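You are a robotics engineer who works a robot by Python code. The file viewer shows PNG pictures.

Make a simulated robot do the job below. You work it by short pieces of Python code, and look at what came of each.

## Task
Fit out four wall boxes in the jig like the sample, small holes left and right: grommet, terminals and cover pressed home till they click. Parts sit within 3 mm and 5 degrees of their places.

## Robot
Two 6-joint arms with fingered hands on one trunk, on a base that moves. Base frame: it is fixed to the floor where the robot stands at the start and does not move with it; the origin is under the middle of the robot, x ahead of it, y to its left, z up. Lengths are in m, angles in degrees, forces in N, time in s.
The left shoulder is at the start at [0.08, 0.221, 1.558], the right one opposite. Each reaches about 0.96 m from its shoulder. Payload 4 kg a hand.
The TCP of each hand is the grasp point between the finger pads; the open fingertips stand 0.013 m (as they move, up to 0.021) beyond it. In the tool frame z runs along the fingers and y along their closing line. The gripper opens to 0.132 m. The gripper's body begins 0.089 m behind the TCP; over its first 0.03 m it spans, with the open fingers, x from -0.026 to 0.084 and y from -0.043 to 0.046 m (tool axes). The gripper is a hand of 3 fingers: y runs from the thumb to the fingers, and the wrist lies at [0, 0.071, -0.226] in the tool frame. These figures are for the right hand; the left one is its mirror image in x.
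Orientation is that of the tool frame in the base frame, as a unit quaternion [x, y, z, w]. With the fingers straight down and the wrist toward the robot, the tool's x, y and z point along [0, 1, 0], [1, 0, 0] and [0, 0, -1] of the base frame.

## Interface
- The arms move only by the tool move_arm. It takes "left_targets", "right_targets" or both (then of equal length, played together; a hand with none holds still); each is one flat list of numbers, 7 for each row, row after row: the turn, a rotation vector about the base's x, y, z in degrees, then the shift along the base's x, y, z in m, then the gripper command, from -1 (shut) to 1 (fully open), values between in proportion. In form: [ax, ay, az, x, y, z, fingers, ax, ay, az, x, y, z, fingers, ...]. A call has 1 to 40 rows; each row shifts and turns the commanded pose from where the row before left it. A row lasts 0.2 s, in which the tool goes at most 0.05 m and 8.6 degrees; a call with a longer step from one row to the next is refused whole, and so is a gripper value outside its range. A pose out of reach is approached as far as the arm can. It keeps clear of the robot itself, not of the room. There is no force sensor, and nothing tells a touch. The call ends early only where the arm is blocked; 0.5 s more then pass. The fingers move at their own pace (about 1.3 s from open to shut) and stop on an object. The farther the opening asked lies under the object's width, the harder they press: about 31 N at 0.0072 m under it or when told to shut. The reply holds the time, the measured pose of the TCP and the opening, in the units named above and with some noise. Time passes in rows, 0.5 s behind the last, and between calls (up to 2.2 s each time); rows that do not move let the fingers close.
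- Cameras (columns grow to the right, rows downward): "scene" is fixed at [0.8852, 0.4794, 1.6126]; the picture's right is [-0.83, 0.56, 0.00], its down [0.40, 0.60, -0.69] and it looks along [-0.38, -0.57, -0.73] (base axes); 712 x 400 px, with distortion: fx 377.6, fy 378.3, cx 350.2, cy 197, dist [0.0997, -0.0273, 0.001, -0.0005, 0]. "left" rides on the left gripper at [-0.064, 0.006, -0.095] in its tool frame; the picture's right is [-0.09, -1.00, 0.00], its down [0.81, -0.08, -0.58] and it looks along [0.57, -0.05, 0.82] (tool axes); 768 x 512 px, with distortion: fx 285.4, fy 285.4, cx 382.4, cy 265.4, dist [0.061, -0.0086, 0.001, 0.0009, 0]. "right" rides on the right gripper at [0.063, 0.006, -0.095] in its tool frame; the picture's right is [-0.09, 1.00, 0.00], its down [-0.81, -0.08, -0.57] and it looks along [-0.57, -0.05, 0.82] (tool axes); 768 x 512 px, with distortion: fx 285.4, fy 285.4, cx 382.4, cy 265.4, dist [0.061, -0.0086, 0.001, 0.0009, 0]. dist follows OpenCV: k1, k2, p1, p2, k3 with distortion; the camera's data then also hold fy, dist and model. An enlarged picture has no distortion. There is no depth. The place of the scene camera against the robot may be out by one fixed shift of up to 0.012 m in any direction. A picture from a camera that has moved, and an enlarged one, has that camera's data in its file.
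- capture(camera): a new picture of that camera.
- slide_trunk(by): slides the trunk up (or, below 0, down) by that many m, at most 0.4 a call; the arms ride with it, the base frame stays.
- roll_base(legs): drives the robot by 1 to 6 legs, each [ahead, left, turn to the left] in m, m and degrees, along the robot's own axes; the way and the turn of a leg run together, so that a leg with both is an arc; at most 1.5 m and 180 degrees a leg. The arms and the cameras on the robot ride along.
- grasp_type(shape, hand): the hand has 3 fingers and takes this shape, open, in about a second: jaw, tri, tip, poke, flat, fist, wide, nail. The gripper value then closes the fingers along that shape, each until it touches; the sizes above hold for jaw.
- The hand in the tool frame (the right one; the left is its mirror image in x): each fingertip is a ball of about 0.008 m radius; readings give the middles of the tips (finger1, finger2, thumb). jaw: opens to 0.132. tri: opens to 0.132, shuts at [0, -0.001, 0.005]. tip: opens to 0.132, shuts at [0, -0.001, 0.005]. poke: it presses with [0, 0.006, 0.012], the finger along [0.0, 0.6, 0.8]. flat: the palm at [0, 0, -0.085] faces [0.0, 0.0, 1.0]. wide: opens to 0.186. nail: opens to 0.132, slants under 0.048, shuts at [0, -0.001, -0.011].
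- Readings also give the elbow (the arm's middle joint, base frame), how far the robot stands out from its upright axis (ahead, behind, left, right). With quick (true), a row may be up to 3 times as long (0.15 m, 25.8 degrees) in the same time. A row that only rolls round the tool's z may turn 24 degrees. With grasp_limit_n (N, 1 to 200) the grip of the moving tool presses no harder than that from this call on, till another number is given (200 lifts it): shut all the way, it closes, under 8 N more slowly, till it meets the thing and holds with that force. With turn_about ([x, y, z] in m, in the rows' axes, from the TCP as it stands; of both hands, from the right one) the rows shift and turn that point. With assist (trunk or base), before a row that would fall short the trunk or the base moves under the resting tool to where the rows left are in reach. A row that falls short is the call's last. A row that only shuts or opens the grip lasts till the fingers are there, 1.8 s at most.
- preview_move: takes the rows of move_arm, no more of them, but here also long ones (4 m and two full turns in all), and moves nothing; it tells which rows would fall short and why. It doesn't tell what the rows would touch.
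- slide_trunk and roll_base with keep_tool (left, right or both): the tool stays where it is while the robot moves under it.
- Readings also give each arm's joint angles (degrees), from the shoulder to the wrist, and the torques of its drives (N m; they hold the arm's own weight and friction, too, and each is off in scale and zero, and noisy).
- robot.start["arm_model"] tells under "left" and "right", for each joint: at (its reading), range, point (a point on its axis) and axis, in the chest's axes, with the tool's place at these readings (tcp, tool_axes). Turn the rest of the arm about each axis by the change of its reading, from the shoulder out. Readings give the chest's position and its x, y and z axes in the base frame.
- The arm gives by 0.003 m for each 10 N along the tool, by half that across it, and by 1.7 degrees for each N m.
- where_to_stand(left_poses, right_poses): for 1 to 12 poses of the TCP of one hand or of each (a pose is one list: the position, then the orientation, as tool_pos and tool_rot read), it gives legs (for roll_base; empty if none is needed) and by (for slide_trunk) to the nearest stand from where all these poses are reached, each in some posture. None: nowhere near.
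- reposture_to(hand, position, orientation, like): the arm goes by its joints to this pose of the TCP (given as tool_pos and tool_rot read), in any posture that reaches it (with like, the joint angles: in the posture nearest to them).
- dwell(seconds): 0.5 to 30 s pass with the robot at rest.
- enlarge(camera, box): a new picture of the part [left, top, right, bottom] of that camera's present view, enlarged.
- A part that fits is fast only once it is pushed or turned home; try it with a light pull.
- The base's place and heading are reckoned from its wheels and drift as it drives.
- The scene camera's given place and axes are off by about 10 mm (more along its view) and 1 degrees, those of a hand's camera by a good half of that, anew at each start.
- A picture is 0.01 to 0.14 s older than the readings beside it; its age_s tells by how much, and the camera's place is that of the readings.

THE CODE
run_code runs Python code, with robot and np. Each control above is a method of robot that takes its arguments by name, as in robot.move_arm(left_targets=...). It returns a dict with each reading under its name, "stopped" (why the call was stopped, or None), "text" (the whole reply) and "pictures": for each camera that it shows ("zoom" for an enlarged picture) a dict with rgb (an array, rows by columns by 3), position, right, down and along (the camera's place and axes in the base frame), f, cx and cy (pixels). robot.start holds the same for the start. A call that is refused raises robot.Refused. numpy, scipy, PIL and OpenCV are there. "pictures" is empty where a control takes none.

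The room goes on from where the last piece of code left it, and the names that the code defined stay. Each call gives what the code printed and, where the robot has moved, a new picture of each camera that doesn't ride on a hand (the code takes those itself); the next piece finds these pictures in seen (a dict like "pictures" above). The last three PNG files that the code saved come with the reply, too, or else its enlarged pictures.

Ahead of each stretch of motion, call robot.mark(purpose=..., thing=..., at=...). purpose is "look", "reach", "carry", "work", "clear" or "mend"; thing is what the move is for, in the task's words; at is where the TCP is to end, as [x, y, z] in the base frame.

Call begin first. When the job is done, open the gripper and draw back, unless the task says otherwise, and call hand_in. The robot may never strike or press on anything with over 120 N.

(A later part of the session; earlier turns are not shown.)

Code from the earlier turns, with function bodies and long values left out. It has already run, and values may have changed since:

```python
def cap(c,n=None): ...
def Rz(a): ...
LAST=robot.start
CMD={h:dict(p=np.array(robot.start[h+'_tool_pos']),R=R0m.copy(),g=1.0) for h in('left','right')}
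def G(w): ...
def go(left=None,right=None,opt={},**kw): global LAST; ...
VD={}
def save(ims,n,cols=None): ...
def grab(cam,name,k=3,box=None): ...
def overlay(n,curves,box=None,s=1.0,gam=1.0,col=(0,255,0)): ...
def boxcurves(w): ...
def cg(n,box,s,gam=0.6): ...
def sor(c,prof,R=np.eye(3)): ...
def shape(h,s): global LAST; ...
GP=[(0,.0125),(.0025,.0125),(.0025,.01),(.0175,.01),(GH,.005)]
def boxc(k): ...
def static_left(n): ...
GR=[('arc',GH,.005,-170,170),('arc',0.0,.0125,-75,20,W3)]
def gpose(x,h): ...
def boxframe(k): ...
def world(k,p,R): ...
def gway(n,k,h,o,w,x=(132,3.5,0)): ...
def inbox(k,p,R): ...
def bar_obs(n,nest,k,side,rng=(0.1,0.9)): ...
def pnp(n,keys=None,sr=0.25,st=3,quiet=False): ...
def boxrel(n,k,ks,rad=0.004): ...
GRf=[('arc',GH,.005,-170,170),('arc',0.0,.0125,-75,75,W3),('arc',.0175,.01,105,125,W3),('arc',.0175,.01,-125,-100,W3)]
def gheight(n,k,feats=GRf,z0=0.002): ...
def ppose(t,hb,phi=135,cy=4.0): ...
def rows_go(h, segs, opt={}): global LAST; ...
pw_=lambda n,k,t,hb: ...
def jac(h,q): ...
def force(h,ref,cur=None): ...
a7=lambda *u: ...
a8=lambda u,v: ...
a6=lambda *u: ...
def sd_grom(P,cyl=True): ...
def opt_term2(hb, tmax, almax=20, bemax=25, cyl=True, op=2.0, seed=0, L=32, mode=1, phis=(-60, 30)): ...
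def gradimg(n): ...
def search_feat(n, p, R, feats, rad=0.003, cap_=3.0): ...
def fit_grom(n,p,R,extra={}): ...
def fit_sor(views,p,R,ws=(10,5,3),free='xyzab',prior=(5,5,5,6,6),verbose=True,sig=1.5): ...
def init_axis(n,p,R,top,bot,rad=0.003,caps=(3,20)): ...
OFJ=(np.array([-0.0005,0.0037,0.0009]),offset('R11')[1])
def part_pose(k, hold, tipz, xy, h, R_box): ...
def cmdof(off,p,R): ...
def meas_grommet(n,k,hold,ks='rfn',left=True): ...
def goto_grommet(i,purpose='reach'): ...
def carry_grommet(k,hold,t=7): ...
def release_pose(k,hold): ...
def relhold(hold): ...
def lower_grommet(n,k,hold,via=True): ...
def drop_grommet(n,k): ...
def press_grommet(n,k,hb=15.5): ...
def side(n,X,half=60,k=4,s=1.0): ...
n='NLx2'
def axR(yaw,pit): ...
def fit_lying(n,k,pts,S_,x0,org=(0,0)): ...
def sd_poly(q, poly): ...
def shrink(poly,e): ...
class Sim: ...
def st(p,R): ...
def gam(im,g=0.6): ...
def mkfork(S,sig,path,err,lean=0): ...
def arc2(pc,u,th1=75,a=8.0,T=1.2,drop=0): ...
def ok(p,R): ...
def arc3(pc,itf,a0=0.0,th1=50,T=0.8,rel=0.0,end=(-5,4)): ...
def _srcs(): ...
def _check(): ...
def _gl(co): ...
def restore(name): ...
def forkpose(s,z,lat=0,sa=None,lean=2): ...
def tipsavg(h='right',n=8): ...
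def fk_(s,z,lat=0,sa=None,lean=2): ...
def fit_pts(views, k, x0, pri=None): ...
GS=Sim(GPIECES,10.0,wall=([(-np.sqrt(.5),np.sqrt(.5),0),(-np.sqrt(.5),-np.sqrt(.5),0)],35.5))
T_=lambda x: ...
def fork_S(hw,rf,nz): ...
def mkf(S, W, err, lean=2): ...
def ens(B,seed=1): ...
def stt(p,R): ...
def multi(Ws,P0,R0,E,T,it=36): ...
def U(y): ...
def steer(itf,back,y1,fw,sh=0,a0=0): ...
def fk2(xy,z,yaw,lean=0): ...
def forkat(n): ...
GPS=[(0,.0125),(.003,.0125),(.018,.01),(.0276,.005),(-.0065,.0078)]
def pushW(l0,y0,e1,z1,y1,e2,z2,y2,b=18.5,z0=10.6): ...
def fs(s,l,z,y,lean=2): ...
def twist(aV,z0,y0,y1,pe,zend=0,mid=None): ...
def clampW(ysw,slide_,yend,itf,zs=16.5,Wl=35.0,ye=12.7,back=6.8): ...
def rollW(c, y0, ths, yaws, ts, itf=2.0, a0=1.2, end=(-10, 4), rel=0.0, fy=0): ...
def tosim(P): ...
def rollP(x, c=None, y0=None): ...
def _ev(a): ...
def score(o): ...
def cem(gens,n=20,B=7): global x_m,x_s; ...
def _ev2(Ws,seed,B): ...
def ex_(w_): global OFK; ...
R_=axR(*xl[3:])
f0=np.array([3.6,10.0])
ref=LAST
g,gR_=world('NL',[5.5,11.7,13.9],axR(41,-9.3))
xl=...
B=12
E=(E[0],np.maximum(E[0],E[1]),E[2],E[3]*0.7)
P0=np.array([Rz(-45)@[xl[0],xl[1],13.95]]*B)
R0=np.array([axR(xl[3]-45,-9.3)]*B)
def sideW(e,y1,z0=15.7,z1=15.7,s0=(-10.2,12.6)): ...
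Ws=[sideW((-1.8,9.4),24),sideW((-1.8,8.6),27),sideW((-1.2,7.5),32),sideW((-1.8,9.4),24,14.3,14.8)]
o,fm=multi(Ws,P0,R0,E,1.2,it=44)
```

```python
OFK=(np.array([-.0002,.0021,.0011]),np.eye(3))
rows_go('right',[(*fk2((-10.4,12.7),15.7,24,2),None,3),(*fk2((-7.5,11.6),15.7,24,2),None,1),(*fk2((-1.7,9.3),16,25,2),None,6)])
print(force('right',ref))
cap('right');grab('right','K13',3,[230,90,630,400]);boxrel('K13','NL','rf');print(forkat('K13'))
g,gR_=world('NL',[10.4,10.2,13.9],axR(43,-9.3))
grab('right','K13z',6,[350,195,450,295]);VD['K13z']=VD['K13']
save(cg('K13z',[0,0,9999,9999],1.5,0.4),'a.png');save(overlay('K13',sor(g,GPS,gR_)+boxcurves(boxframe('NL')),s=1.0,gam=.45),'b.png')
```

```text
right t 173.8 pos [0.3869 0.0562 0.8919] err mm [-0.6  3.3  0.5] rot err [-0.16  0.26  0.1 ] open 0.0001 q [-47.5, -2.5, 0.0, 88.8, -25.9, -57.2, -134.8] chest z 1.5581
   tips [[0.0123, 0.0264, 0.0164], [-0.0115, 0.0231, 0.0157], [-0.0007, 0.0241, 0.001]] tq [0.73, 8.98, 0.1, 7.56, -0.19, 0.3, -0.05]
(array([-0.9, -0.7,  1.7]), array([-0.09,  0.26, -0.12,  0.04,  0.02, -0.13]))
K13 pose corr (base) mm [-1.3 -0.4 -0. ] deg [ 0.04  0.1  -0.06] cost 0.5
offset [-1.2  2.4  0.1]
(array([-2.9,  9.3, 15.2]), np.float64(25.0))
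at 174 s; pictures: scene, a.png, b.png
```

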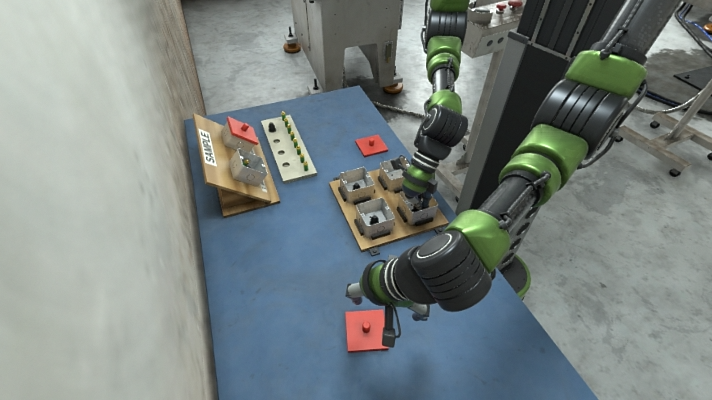

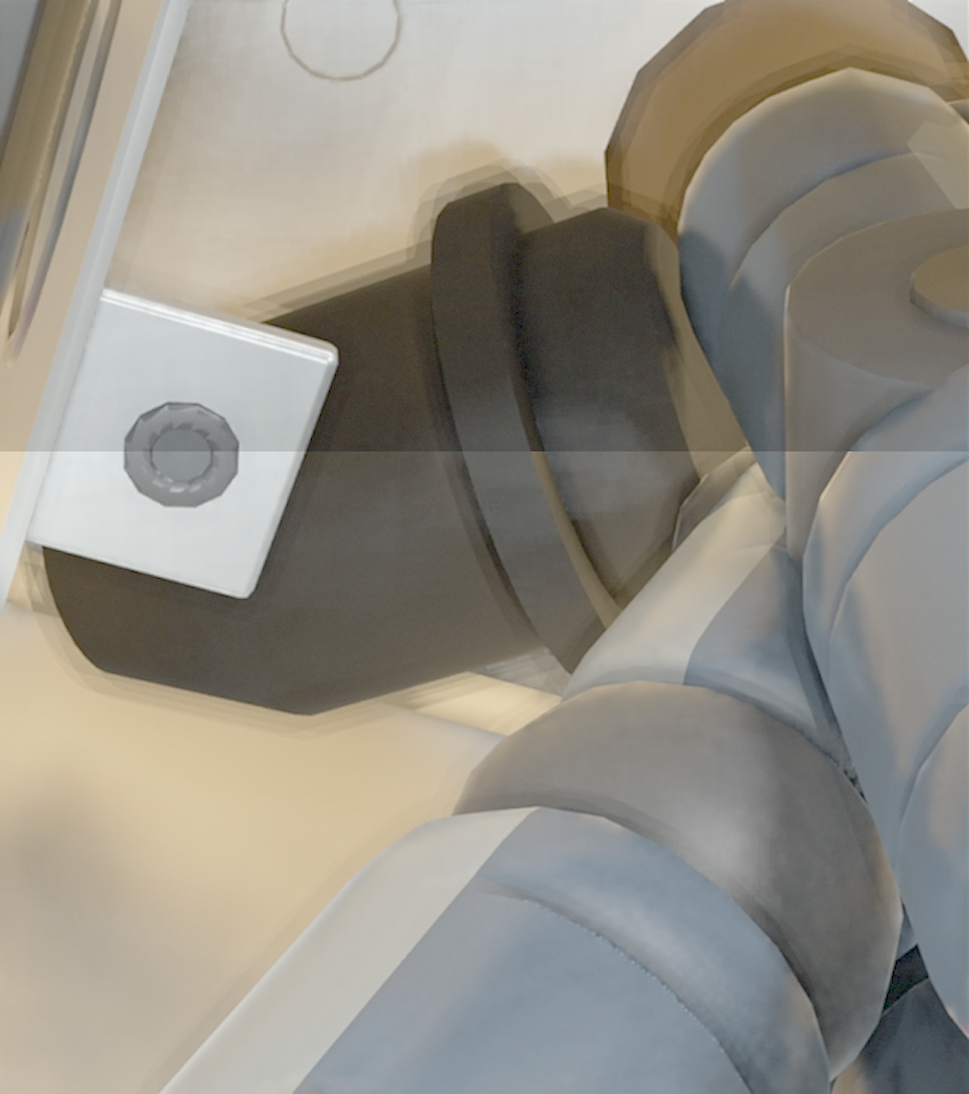

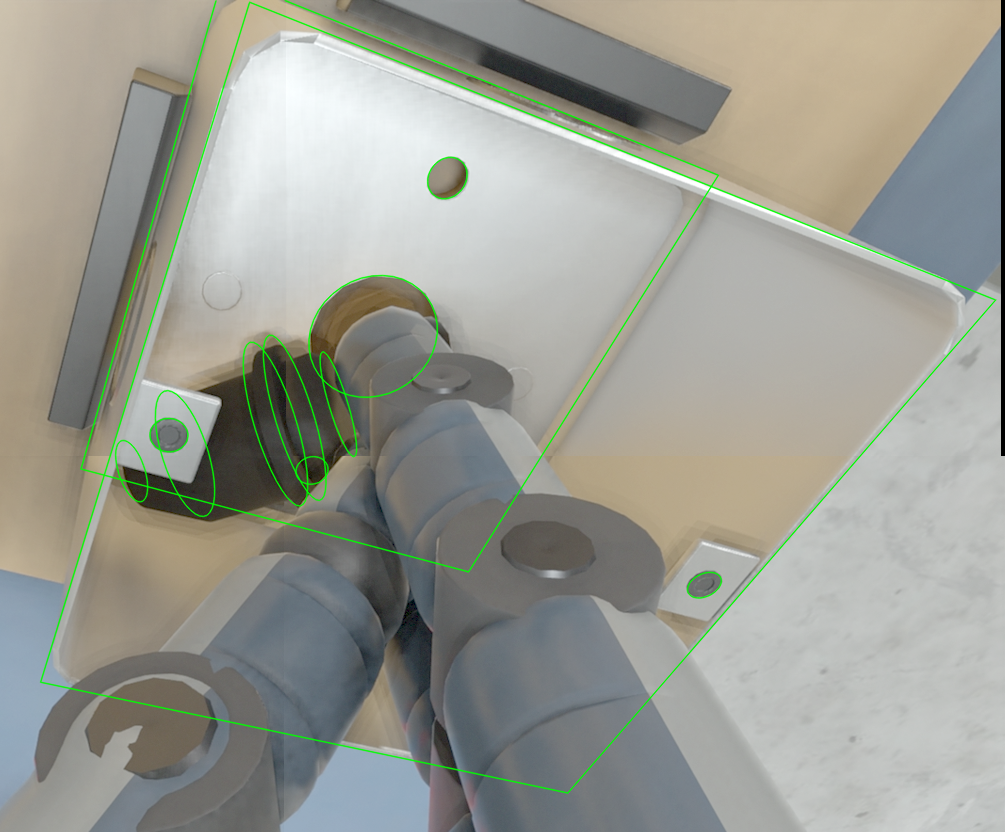

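```python
xl=fit_pts({'K13z':(1.5,{('cyl',3,18,9.9):[(272,319),(428,265),(320,712),(540,650)],(18,9.9):[(308,715)],(27.6,5):[(44,560),(60,620),(103,669)],(3,12.4):[(437,215),(432,290),(445,390),(490,550),(568,670)],(0,12.4):[(510,183),(510,300),(535,450),(600,620)]})},'NL',[9.3,10.7,13.9,43.5,-9.3],pri=[5,5,.3,10,2])
GPIECES=[[(0,-7.0),(7.8,-7.0),(9.6,-4.5),(9.6,1),(0,1)],[(0,0),(12.5,0),(12.5,2.8),(0,2.8)],[(0,1),(10,1),(10,18),(5,27.6),(0,27.6)]]
GS=Sim(GPIECES,10.0,wall=GS.wall)
def mkW(c,y0,yend,fy0,**kw):
    W_=rollW(c,y0,(-9.3,-3,12,kw.pop('th1',52)),(y0,y0,yend,yend),(.12,.25,.55,1.1),**kw);W_[:,4]=np.interp(W_[:,0],(.25,.55),(fy0,44));return W_
for dc in((0,0),(1.0,-0.2)):
    C0=xl[:2]+dc;Y0=xl[3];az=np.degrees(np.arctan2(*(C0-2*U(Y0))[::-1]));print(C0,np.hypot(*(C0-2*U(Y0))),az)
    Ws=[mkW(C0,Y0,az,44-(az-Y0)*.8,itf=2.1,a0=.4,end=(-11,2.7),rel=-.7),mkW(C0,Y0,az,44-(az-Y0)*.8,itf=2.1,a0=.4,end=(-8,2.7),th1=62),mkW(C0,Y0,az,44-(az-Y0)*.8,itf=1.5,a0=.4,end=(-11,2.7))]
    for oo in _ev2(Ws,31,18): print(score(oo).mean().round(2),oo[:,4].round(0).astype(int))
```

```text
[ 8.9 11.2 13.9 42.2 -8.9] [ 0.9  0.   0.2 -0.1 -0.   0.2 -1.4  1.1 -0.5 -0.2 -2.2 -4.8  2.6  0.3  8.3  1.8 -0.4 -0.1  0.1  0.  -0.1  0.2]
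[ 8.8933 11.1801] 12.316520627605362 53.00516581404391
1.08 [90 90 90 90 90 90 90 90 90 74 90 90 90 66 68 65 90 90]
0.9 [87 90 88 87 90 90 72 72 73 -9 74 89 72 68 70 68 89 72]
0.82 [90 16 90 90 90 73 75 74 90  4 76 -9 90 71 76 73  3 77]
[ 9.8933 10.9801] 12.79158353362961 48.88507951838736
1.07 [90 90 90 90 90 90 90 90 62 90 76 90 90 69 71 90 73 90]
1.16 [88 90 89 89 90 90 76 90 90 90 90 90 90 90 73 73 75 74]
1.1 [90 90 90 90 90 90 90 90 90 -9 90 73 90 90 90 69 77 90]
at 174 s; pictures: none, as the robot has not moved
```

```python
c_=CMD['right'];d_=boxframe('NL')[1]@np.array([1.4,-0.6,0.1])/1000
OFK=(np.array([-.0008,.002,.001]),np.eye(3));C0=xl[:2]+(1.1,-0.3);Y0=43.
top=C0+4.5*U(Y0)
rows_go('right',[(c_['p']+d_,None,None,2),(*fk2((-4.3,8.2),18,26,2),None,2),(*fk2((-3,8.5),32,33,2),None,2),(*fk2((4,10.5),35,40,1),None,1),(*fk2(top,33.5,46,1),None,2)]);ref=LAST
cap('right');grab('right','K14',3,[230,90,630,400]);boxrel('K14','NL','rf');print(forkat('K14'),top)
g,gR_=world('NL',[*C0,13.9],axR(Y0,-9.3))
grab('right','K14z',6,[360,190,455,275]);VD['K14z']=VD['K14']
save(cg('K14z',[0,0,9999,9999],1.5,0.4),'a.png');save(overlay('K14',sor(g,GPS,gR_)+boxcurves(boxframe('NL')),s=1.3,gam=.45),'b.png')
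grab('scene','K14s',6,[395,185,445,225]);save(overlay('K14s',sor(g,GPS,gR_)+boxcurves(boxframe('NL')),box=np.array([110,40,380,287]),s=3,gam=.5),'c.png')
```

```text
right t 176.2 pos [0.4002 0.0655 0.91  ] err mm [-0.1  3.3  0.6] rot err [0.01 0.1  0.14] open 0.0001 q [-43.9, -2.7, 0.0, 91.8, -9.8, -51.0, -164.4] chest z 1.5581
   tips [[0.0123, 0.0264, 0.0164], [-0.0115, 0.0231, 0.0157], [-0.0007, 0.0241, 0.001]] tq [1.33, 8.88, 0.09, 7.36, -0.04, 0.3, 0.06]
K14 pose corr (base) mm [-2.1 -1.3  0. ] deg [ 0.02  0.1  -0.04] cost 0.9
offset [-1.3  1.6 -0.4]
(array([12.8, 13.5, 32.1]), np.float64(45.9)) [13.2844 13.9491]
at 176 s; pictures: scene, a.png, b.png, c.png
```

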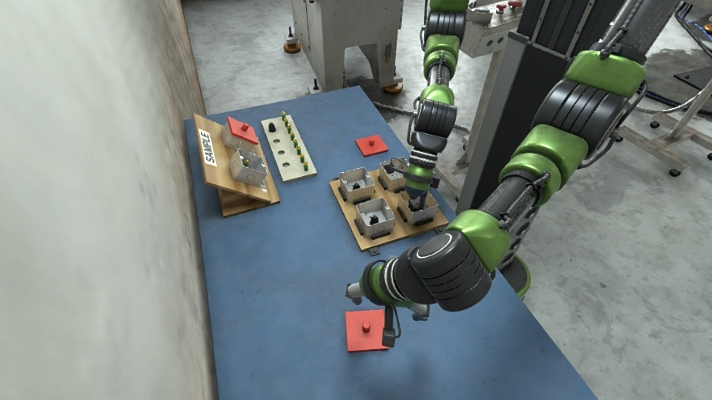

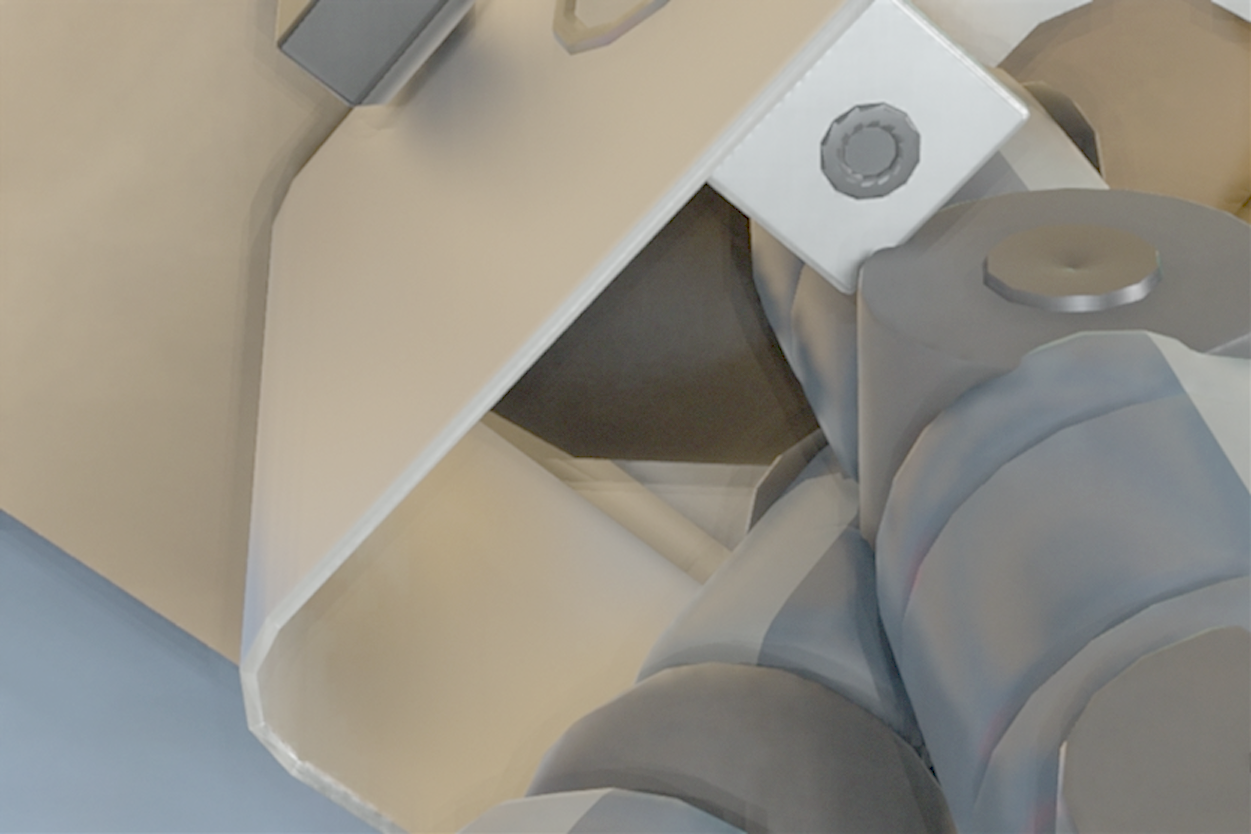

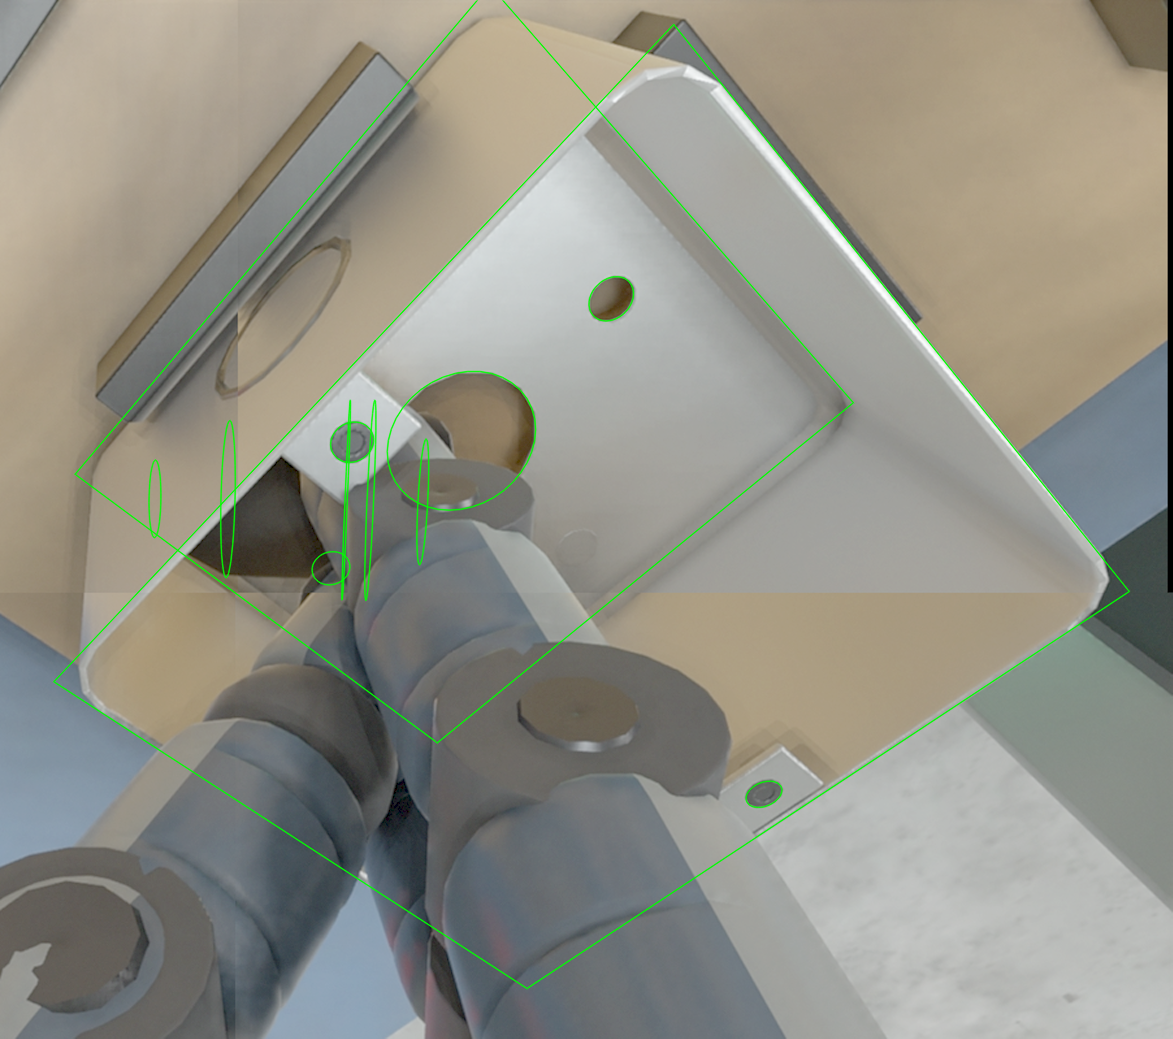

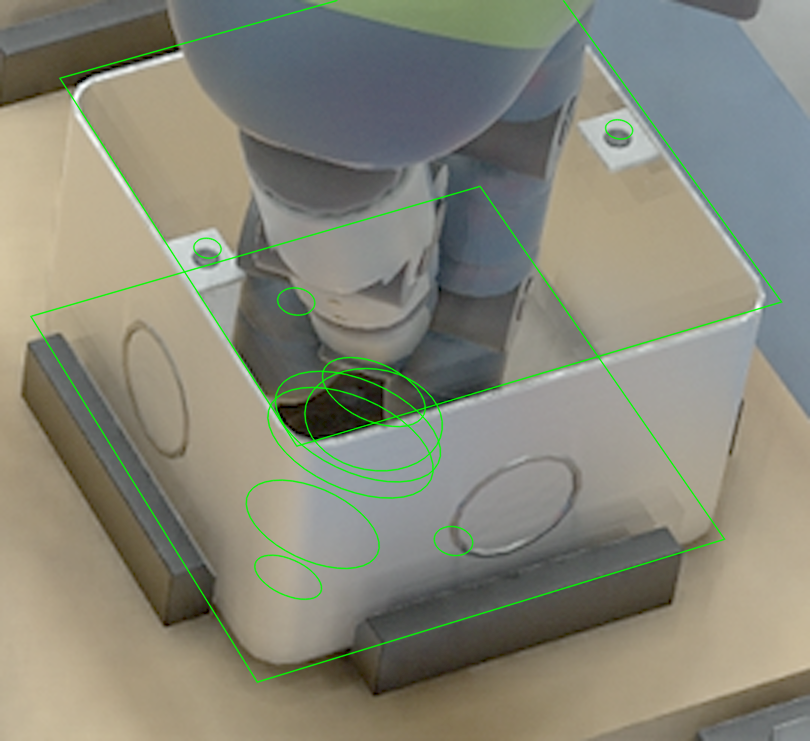

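```python
C0=np.array([10.2,11.0]);Y0=42.5;az=np.degrees(np.arctan2(*(C0-2*U(Y0))[::-1]))
Wr=mkW(C0,Y0,az,44-(az-Y0)*.8,itf=2.1,a0=.4,end=(-9,2.7),th1=60,rel=-.3);Wr[:,4]+=6.5;print(Wr.round(1))
OFK=(np.array([-.0008,.0018,.0011]),np.eye(3))
rows_go('right',[(*fk2(Wr[i,1:3],Wr[i,3],Wr[i,4],1),None,k_) for i,k_ in((1,3),(2,1),(3,1),(4,1),(5,1),(6,1),(7,1),(8,2))])
print(force('right',ref))
cap('right');grab('right','K15',3,[230,90,630,400]);boxrel('K15','NL','rf');print(forkat('K15'),Wr[8])
grab('right','K15z',6,[360,190,455,275]);VD['K15z']=VD['K15']
th=23;pv_=C0-2*U(Y0);g,gR_=world('NL',np.r_[pv_,1.2]+12.5*axR(az,th)[:,1],axR(az,th))
save(cg('K15z',[0,0,9999,9999],1.5,0.4),'a.png');save(overlay('K15',sor(g,GPS,gR_)+boxcurves(boxframe('NL')),s=1.3,gam=.45),'b.png')
```

```text
[[  0.   13.5  14.   31.5  46.2]
 [  0.1  13.5  14.   27.9  46.2]
 [  0.2  12.4  13.   28.1  46.2]
 [  0.3  11.2  11.9  28.2  46.7]
 [  0.4  10.   10.8  28.3  47.8]
 [  0.4   8.9   9.7  28.4  49. ]
 [  0.5   7.8   8.5  28.3  50.2]
 [  0.6   6.1   6.7  28.   50.5]
 [  0.7   4.2   4.6  27.3  50.5]
 [  0.8   2.5   2.6  26.2  50.5]
 [  0.9   0.8   0.8  24.9  50.5]
 [  0.9  -0.8  -1.   23.2  50.5]
 [  1.   -2.2  -2.5  21.3  50.5]
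 [  1.1  -3.5  -3.9  19.1  50.5]
 [  1.4  -9.5 -10.6  21.8  50.5]
 [  1.6  -9.5 -10.6  21.8  50.5]]
right t 178.8 pos [0.3884 0.0614 0.9047] err mm [0.3 4.2 1.6] rot err [-0.17  0.22  0.05] open 0.0001 q [-43.8, -4.3, 0.0, 92.8, -6.1, -50.0, -170.2] chest z 1.5575
   tips [[0.0123, 0.0264, 0.0164], [-0.0115, 0.0231, 0.0157], [-0.0007, 0.0241, 0.001]] tq [0.62, 6.67, -0.17, 6.36, -0.02, 0.56, 0.0]
(array([-1.9, -1.6,  5.5]), array([-0.76, -1.49,  0.58,  0.01,  0.07, -0.07]))
K15 pose corr (base) mm [-2.  -1.4  0.6] deg [-0.    0.07 -0.01] cost 0.8
offset [-1.   2.2  1.7]
(array([ 3.9,  4.9, 28.1]), np.float64(50.5)) [ 0.6917  4.2397  4.6117 27.2788 50.5   ]
at 179 s; pictures: scene, a.png, b.png
```

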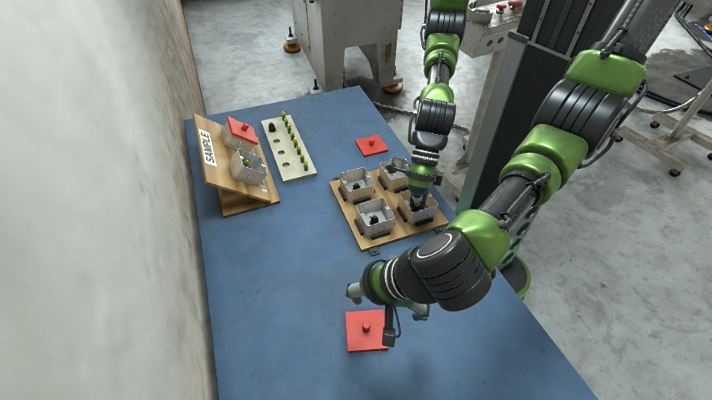

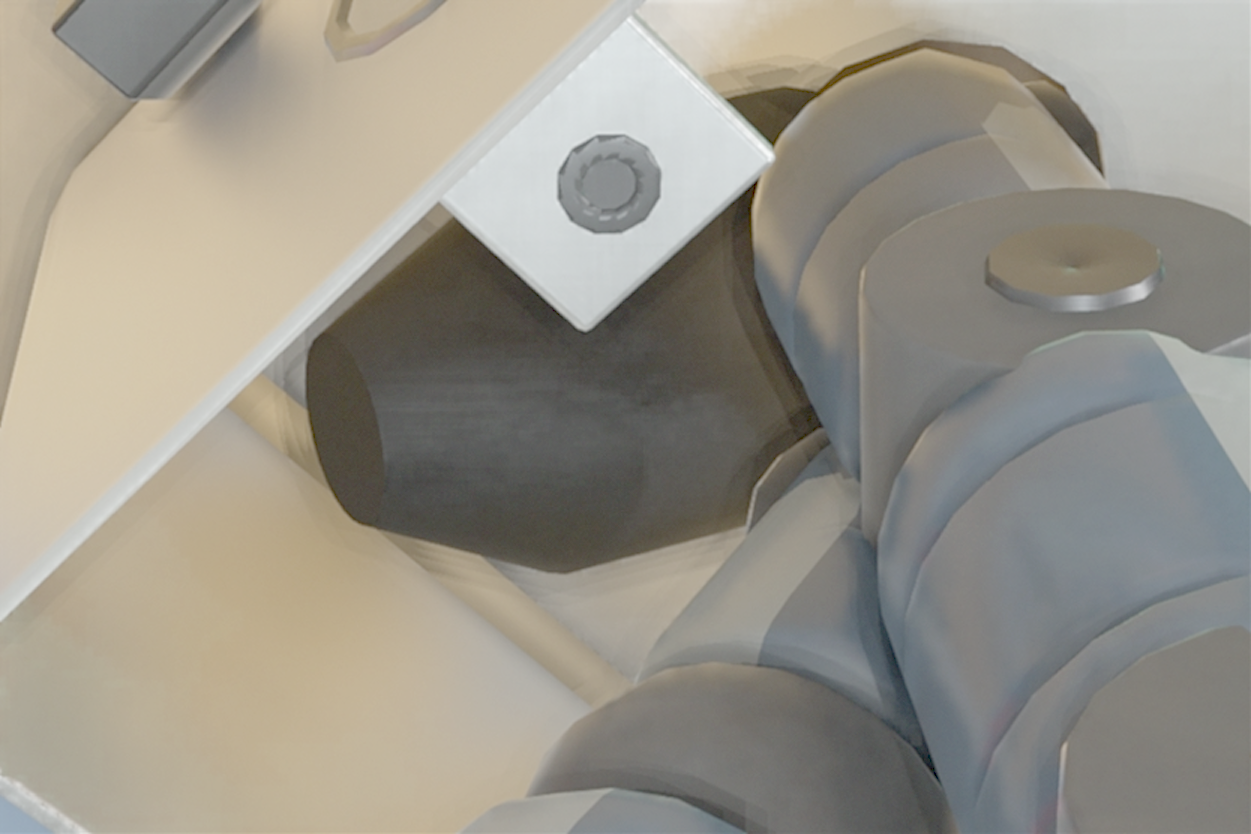

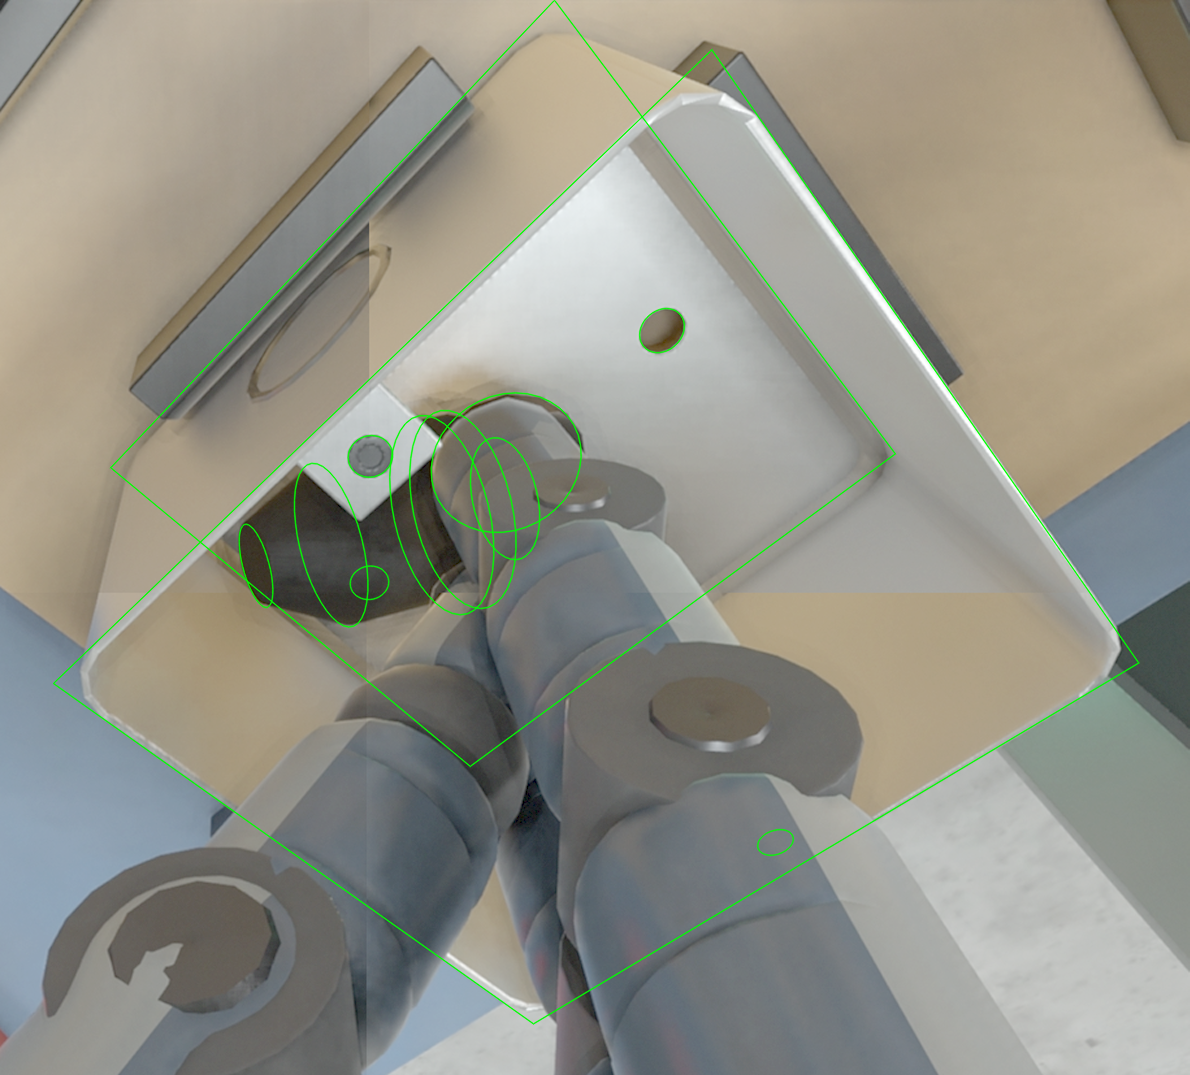

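```python
rows_go('right',[(*fk2(Wr[i,1:3],Wr[i,3],Wr[i,4],1),None,k_) for i,k_ in((9,1),(10,1),(11,1),(12,1),(13,1),(14,6))])
print(force('right',ref))
cap('right');grab('right','K16',3,[230,90,630,400]);boxrel('K16','NL','rf');print(forkat('K16'))
g,gR_=world('NL',[0,0,1.2],np.eye(3))
save(overlay('K16',sor(g,GPS[:4],gR_)+boxcurves(boxframe('NL')),s=1.3,gam=.45),'a.png')
grab('scene','K16s',6,[395,185,445,225]);save(overlay('K16s',sor(g,GPS[:4],gR_)+boxcurves(boxframe('NL')),box=np.array([110,40,380,287]),s=3,gam=.5),'b.png')
```

```text
right t 181.4 pos [0.3711 0.0504 0.8996] err mm [0.1 4.5 2. ] rot err [-0.07  0.17 -0.05] open 0.0001 q [-44.4, -7.3, 0.0, 94.6, -6.8, -48.8, -169.1] chest z 1.5562
   tips [[0.0123, 0.0264, 0.0164], [-0.0115, 0.0231, 0.0157], [-0.0007, 0.0241, 0.001]] tq [1.09, 6.67, -0.27, 7.92, 0.01, 0.33, -0.02]
(array([0.3, 0.1, 0.2]), array([-0.2 , -1.97,  0.7 ,  0.03,  0.1 , -0.09]))
K16 pose corr (base) mm [-1.3 -1.2 -0.5] deg [ 0.    0.04 -0.01] cost 0.4
offset [-0.2  2.3  0.6]
(array([ -9.1, -10. ,  21.4]), np.float64(50.4))
at 181 s; pictures: scene, a.png, b.png
```

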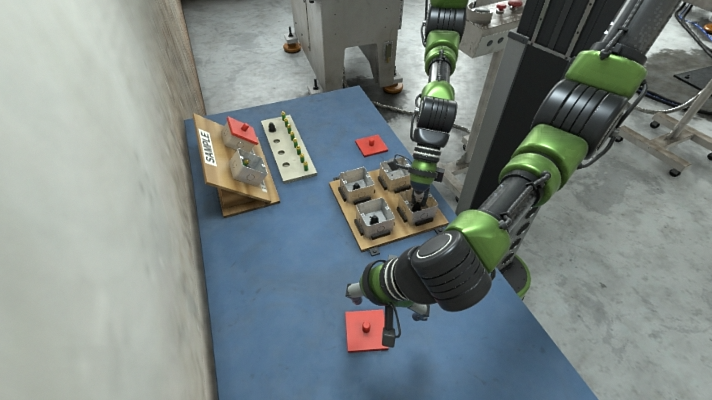

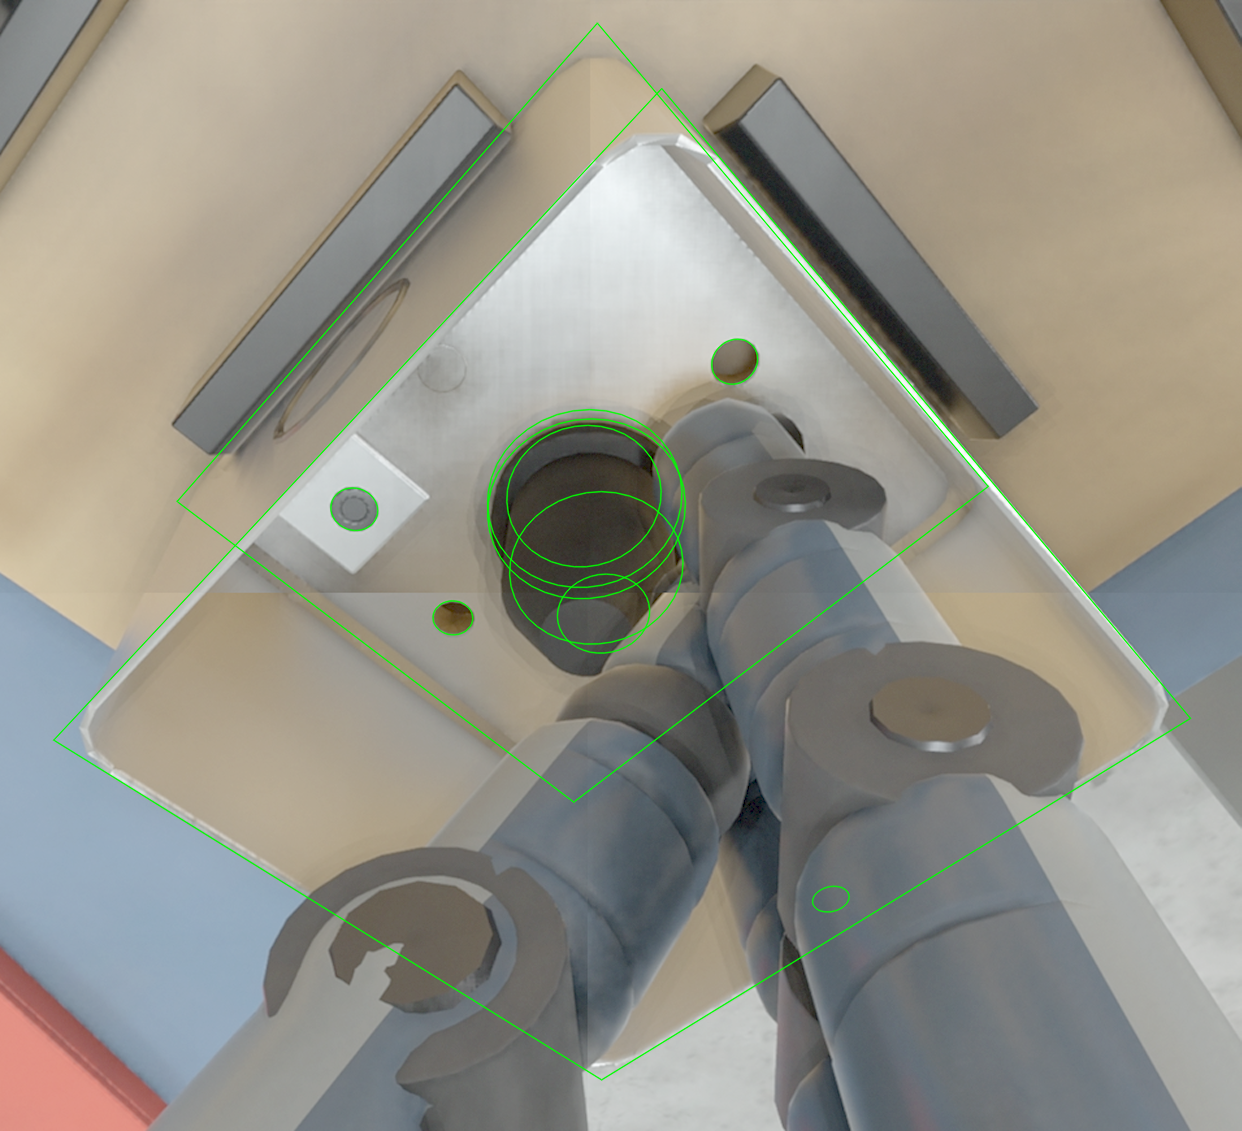

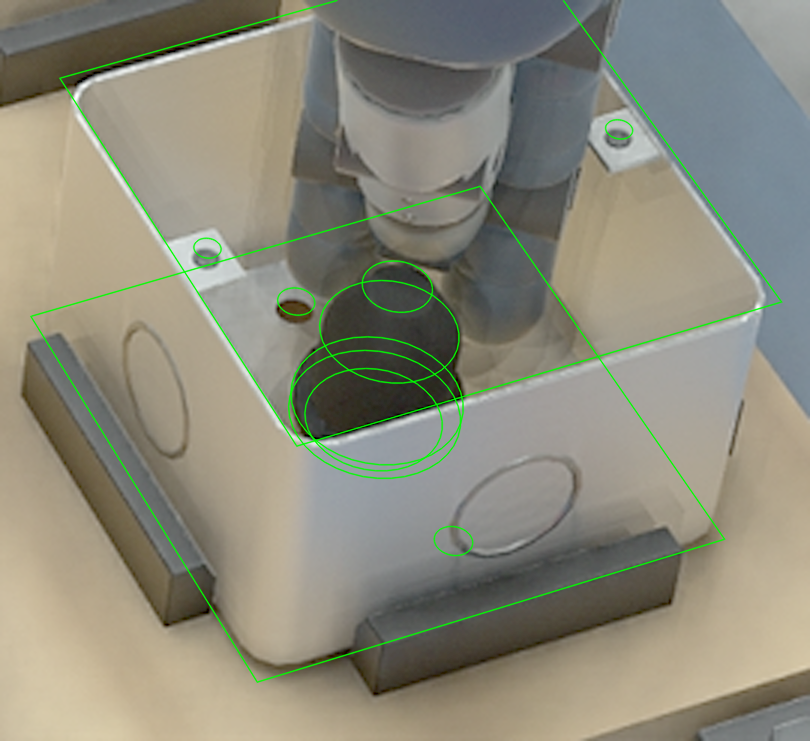

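```python
grab('right','K16z',6,[365,190,460,290]);VD['K16z']=VD['K16'];print(GRf)
g,gR_=init_axis('K16z',boxc('NL')+[0,0,0.003],np.eye(3),[('arc',0.0275,0.005,-100,30)],[('arc',0.0,0.0125,-20,70)],rad=0.005)
print(inbox('NL',g,gR_)[0].round(1),np.degrees(inbox('NL',g,gR_)[1][:2,2]).round(1))
save([cg('K16z',[0,0,9999,9999],1.2,0.4),overlay('K16z',sor(g,GPS[:4],gR_),box=np.array([0,0,9999,9999]),s=1.2,gam=.4)],'a.png');save(cg('K16s',[130,70,320,220],6,0.4),'b.png')
```

```text
[('arc', 0.0275, 0.005, -170, 170), ('arc', 0.0, 0.0125, -75, 75, [1, 1, 1]), ('arc', 0.0175, 0.01, 105, 125, [1, 1, 1]), ('arc', 0.0175, 0.01, -125, -100, [1, 1, 1])]
[-1.   0.3  3. ] [1.9 5.4]
at 181 s; pictures: a.png, b.png
```

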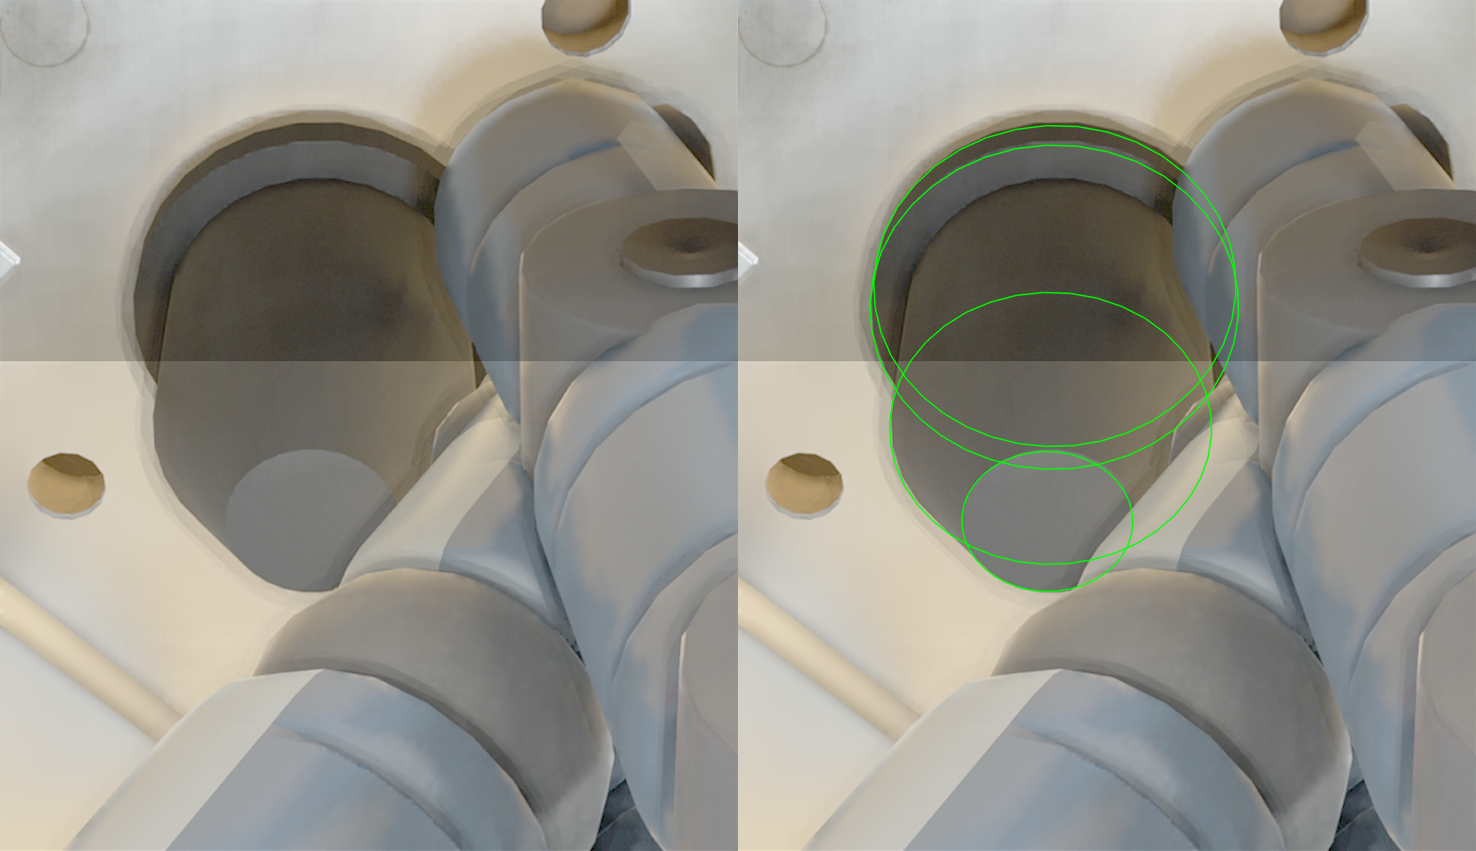

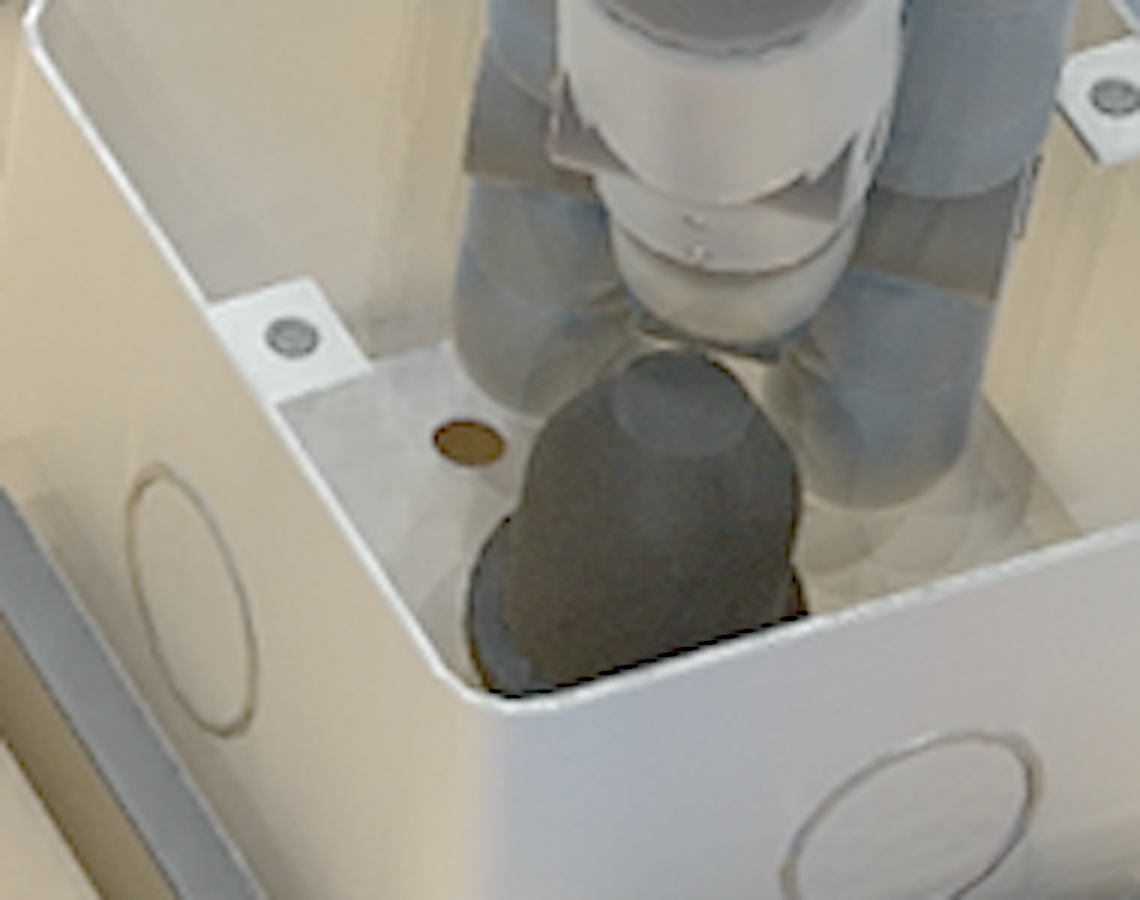

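```python
ph,Rh=cmdof(OFJ,*world('NL',*ppose(2.5,72)))
robot.mark(purpose='clear',thing='grommet',at=ph.tolist())
pa_,Ra_=fk2((-10.3,-11.4),30,50,2);pb_,Rb_=fk2((-9,-10),62,48,1)
go(None,[(pa_,Ra_,None,0.008),(pb_,Rb_,None,0.018),(ph+[0,0,0.006],Rh,None)])
shape('right','tip')
cap('right');grab('right','G3r',3,[200,90,600,400]);boxrel('G3r','NL','rfn')
g,gR_=init_axis('G3r',boxc('NL')+[0,0,0.0025],np.eye(3),GR[:1],GR[1:],rad=0.004);g,gR_=fit_sor({'G3r':GRf},g,gR_,ws=(5,3,2),prior=(1,1,1,4,4));print('in box',inbox('NL',g,gR_)[0].round(1))
save(overlay('G3r',sor(g,GP,gR_)+boxcurves(boxframe('NL')),s=1.3,gam=.5),'a.png')
```

```text
right t 185.5 pos [0.3644 0.0376 0.9441] err mm [-0.3  4.   1.5] rot err [-0.21 -0.06  0.11] open 0.0001 q [-51.0, 2.7, 0.0, 91.7, -36.5, -105.6, -76.4] chest z 1.5562
right t 186.4 pos [0.3644 0.0376 0.9442] err mm [-0.3  4.   1.6] rot err [-0.21 -0.06  0.11] open 0.1322 q [-51.0, 2.7, 0.0, 91.6, -36.4, -105.6, -76.4] chest z 1.5562
tip [[0.0126, 0.0719, 0.0067], [-0.0118, 0.0722, 0.0063], [-0.0001, -0.0686, 0.0069]]
G3r pose corr (base) mm [-1.6 -0.9 -0.3] deg [-0.01  0.09 -0.16] cost 1.0
offset [-0.5  2.2  0.4]
fit [0.362  0.0411 0.8644] tilt [4.  4.4] [('G3r', [(0, -0.2, 0.3), (1, -0.0, 0.2), (2, -0.1, 0.1), (3, 0.0, 0.1)])]
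in box [-0.1  0.1  3.3]
at 186 s; pictures: scene, a.png
```

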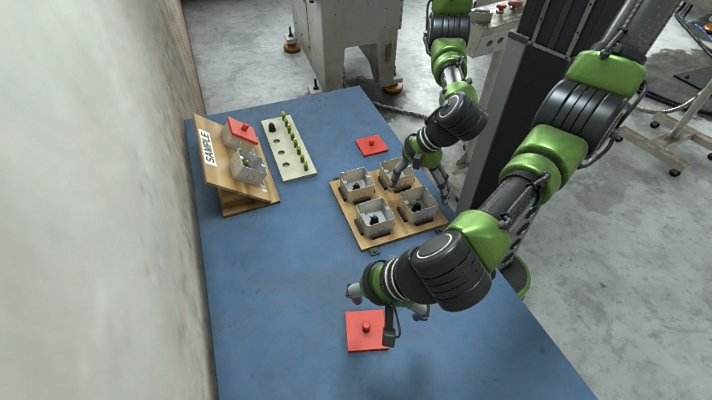

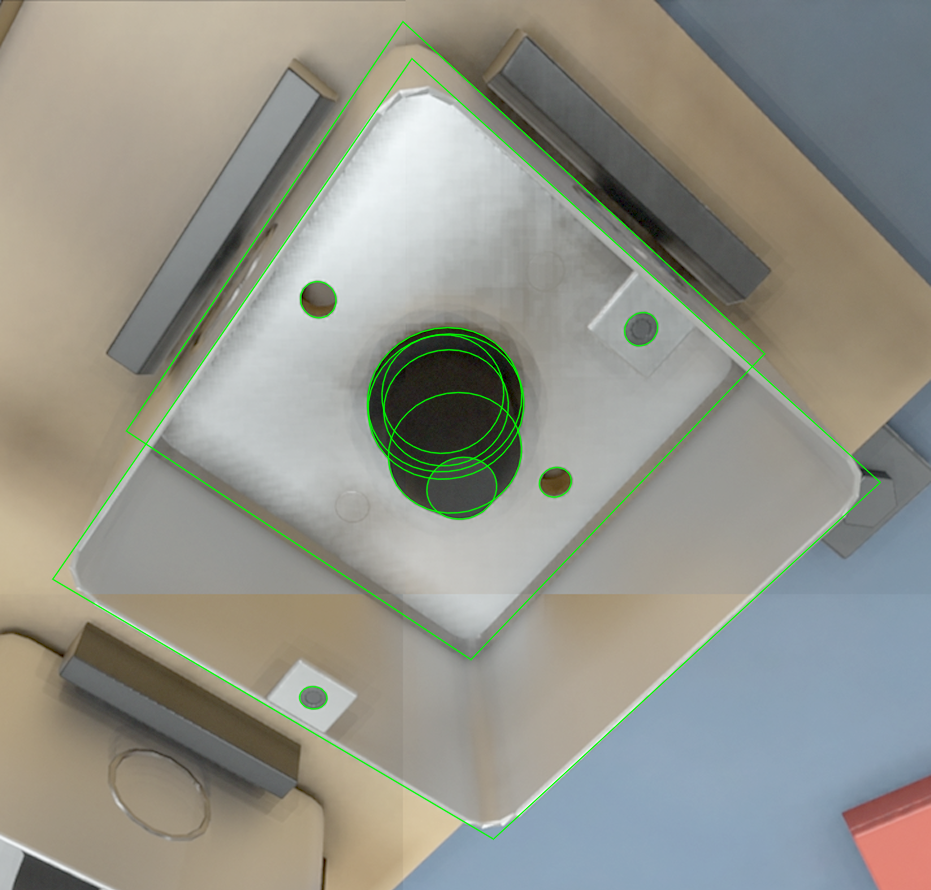

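```python
off=(np.array([-0.0005,0.0022,0.0009]),OFJ[1]);k='NL'
def pp(hb,d=(0,0)): p_,R_=ppose(2.5,hb);return cmdof(off,*world(k,p_+[d[0],d[1],0],R_))
robot.mark(purpose='work',thing='grommet',at=pp(15.5)[0].tolist())
rows_go('right',[(*pp(68,(.8,1.3)),-1.0,5),(*pp(42,(.8,1.3)),-1.0,3),(*pp(34,(.8,1.3)),-1.0,2),(*pp(27),-1.0,3),(*pp(15.5),-1.0,4)],opt={'grasp_limit_n':200});pr=LAST
grab('right','G3rp',2,[200,90,600,400])
robot.mark(purpose='clear',thing='grommet',at=pp(50)[0].tolist())
rows_go('right',[(*pp(38),None,3),(*pp(50),G(0.014),3)]);print('press force',force('right',LAST,pr)[0])
n='G3rq';grab('right',n,3,[200,90,600,400]);boxrel(n,k,'rfn')
g,gR_=init_axis(n,boxc(k)+[0,0,0.0015],np.eye(3),GR[:1],GR[1:]);g,gR_=fit_sor({n:GRf},g,gR_,ws=(5,3,2),prior=(1,1,1,4,4));print('in box',inbox(k,g,gR_)[0].round(1))
save(overlay(n,sor(g,GP,gR_)+boxcurves(boxframe(k)),s=1.1,gam=.5),'a.png');save(cg('G3rp',[0,0,9999,9999],1.4,.5),'b.png')
```

```text
right t 190.2 pos [0.3697 0.0472 0.8928] err mm [ 5.  12.1 12.7] rot err [ 0.78 -0.57  2.59] open 0.0768 q [-51.0, 4.0, 0.0, 81.8, -35.5, -96.4, -72.6] chest z 1.5578
   tips [[0.0115, 0.054, 0.0039], [-0.0117, 0.0422, 0.0053], [0.0001, -0.0487, 0.0027]] tq [0.92, -6.87, -0.18, -4.81, 1.88, -2.34, 0.33]
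right t 191.9 pos [0.3671 0.0419 0.9155] err mm [2.4 6.8 0.9] rot err [ 0.56 -0.7   0.81] open 0.0744 q [-51.1, 2.7, 0.0, 87.1, -35.7, -100.7, -73.4] chest z 1.5573
   tips [[0.0129, 0.0518, 0.0063], [-0.0117, 0.0398, 0.0042], [-0.0002, -0.0457, 0.0039]] tq [1.12, 4.74, -0.32, 4.56, -0.29, -2.67, -0.65]
press force [ 0.1 -1.7 30.9]
G3rq bxjNL r r 3.11 e 0.07 [4.3 2.4] DROPPED
G3rq bxjNL f r 1.84 e 0.13 [-1.3  1.3] DROPPED
G3rq bxjNL n r 2.22 e 0.07 [-4.6 -1.7] DROPPED
Traceback (most recent call last):
  File "code173", line 8, in <module>
    n='G3rq';grab('right',n,3,[200,90,600,400]);boxrel(n,k,'rfn')
                                                ~~~~~~^^^^^^^^^^^
  File "code78", line 18, in boxrel
    VD[n]=pnp(n,keys);print('offset',(offset(n)[0]*1000).round(1))
          ~~~^^^^^^^^
  File "code78", line 13, in pnp
    s=least_squares(f,np.zeros(6));R=Rc(V[n])
  File "code78", line 12, in f
    return np.r_[np.concatenate(r)/0.4,d[:3]/np.radians(sr)/1000,d[3:]/st]
                 ~~~~~~~~~~~~~~^^^
ValueError: need at least one array to concatenate
at 192 s; pictures: scene, 834_zoom.png, 835_zoom.png, 836_zoom.png
```

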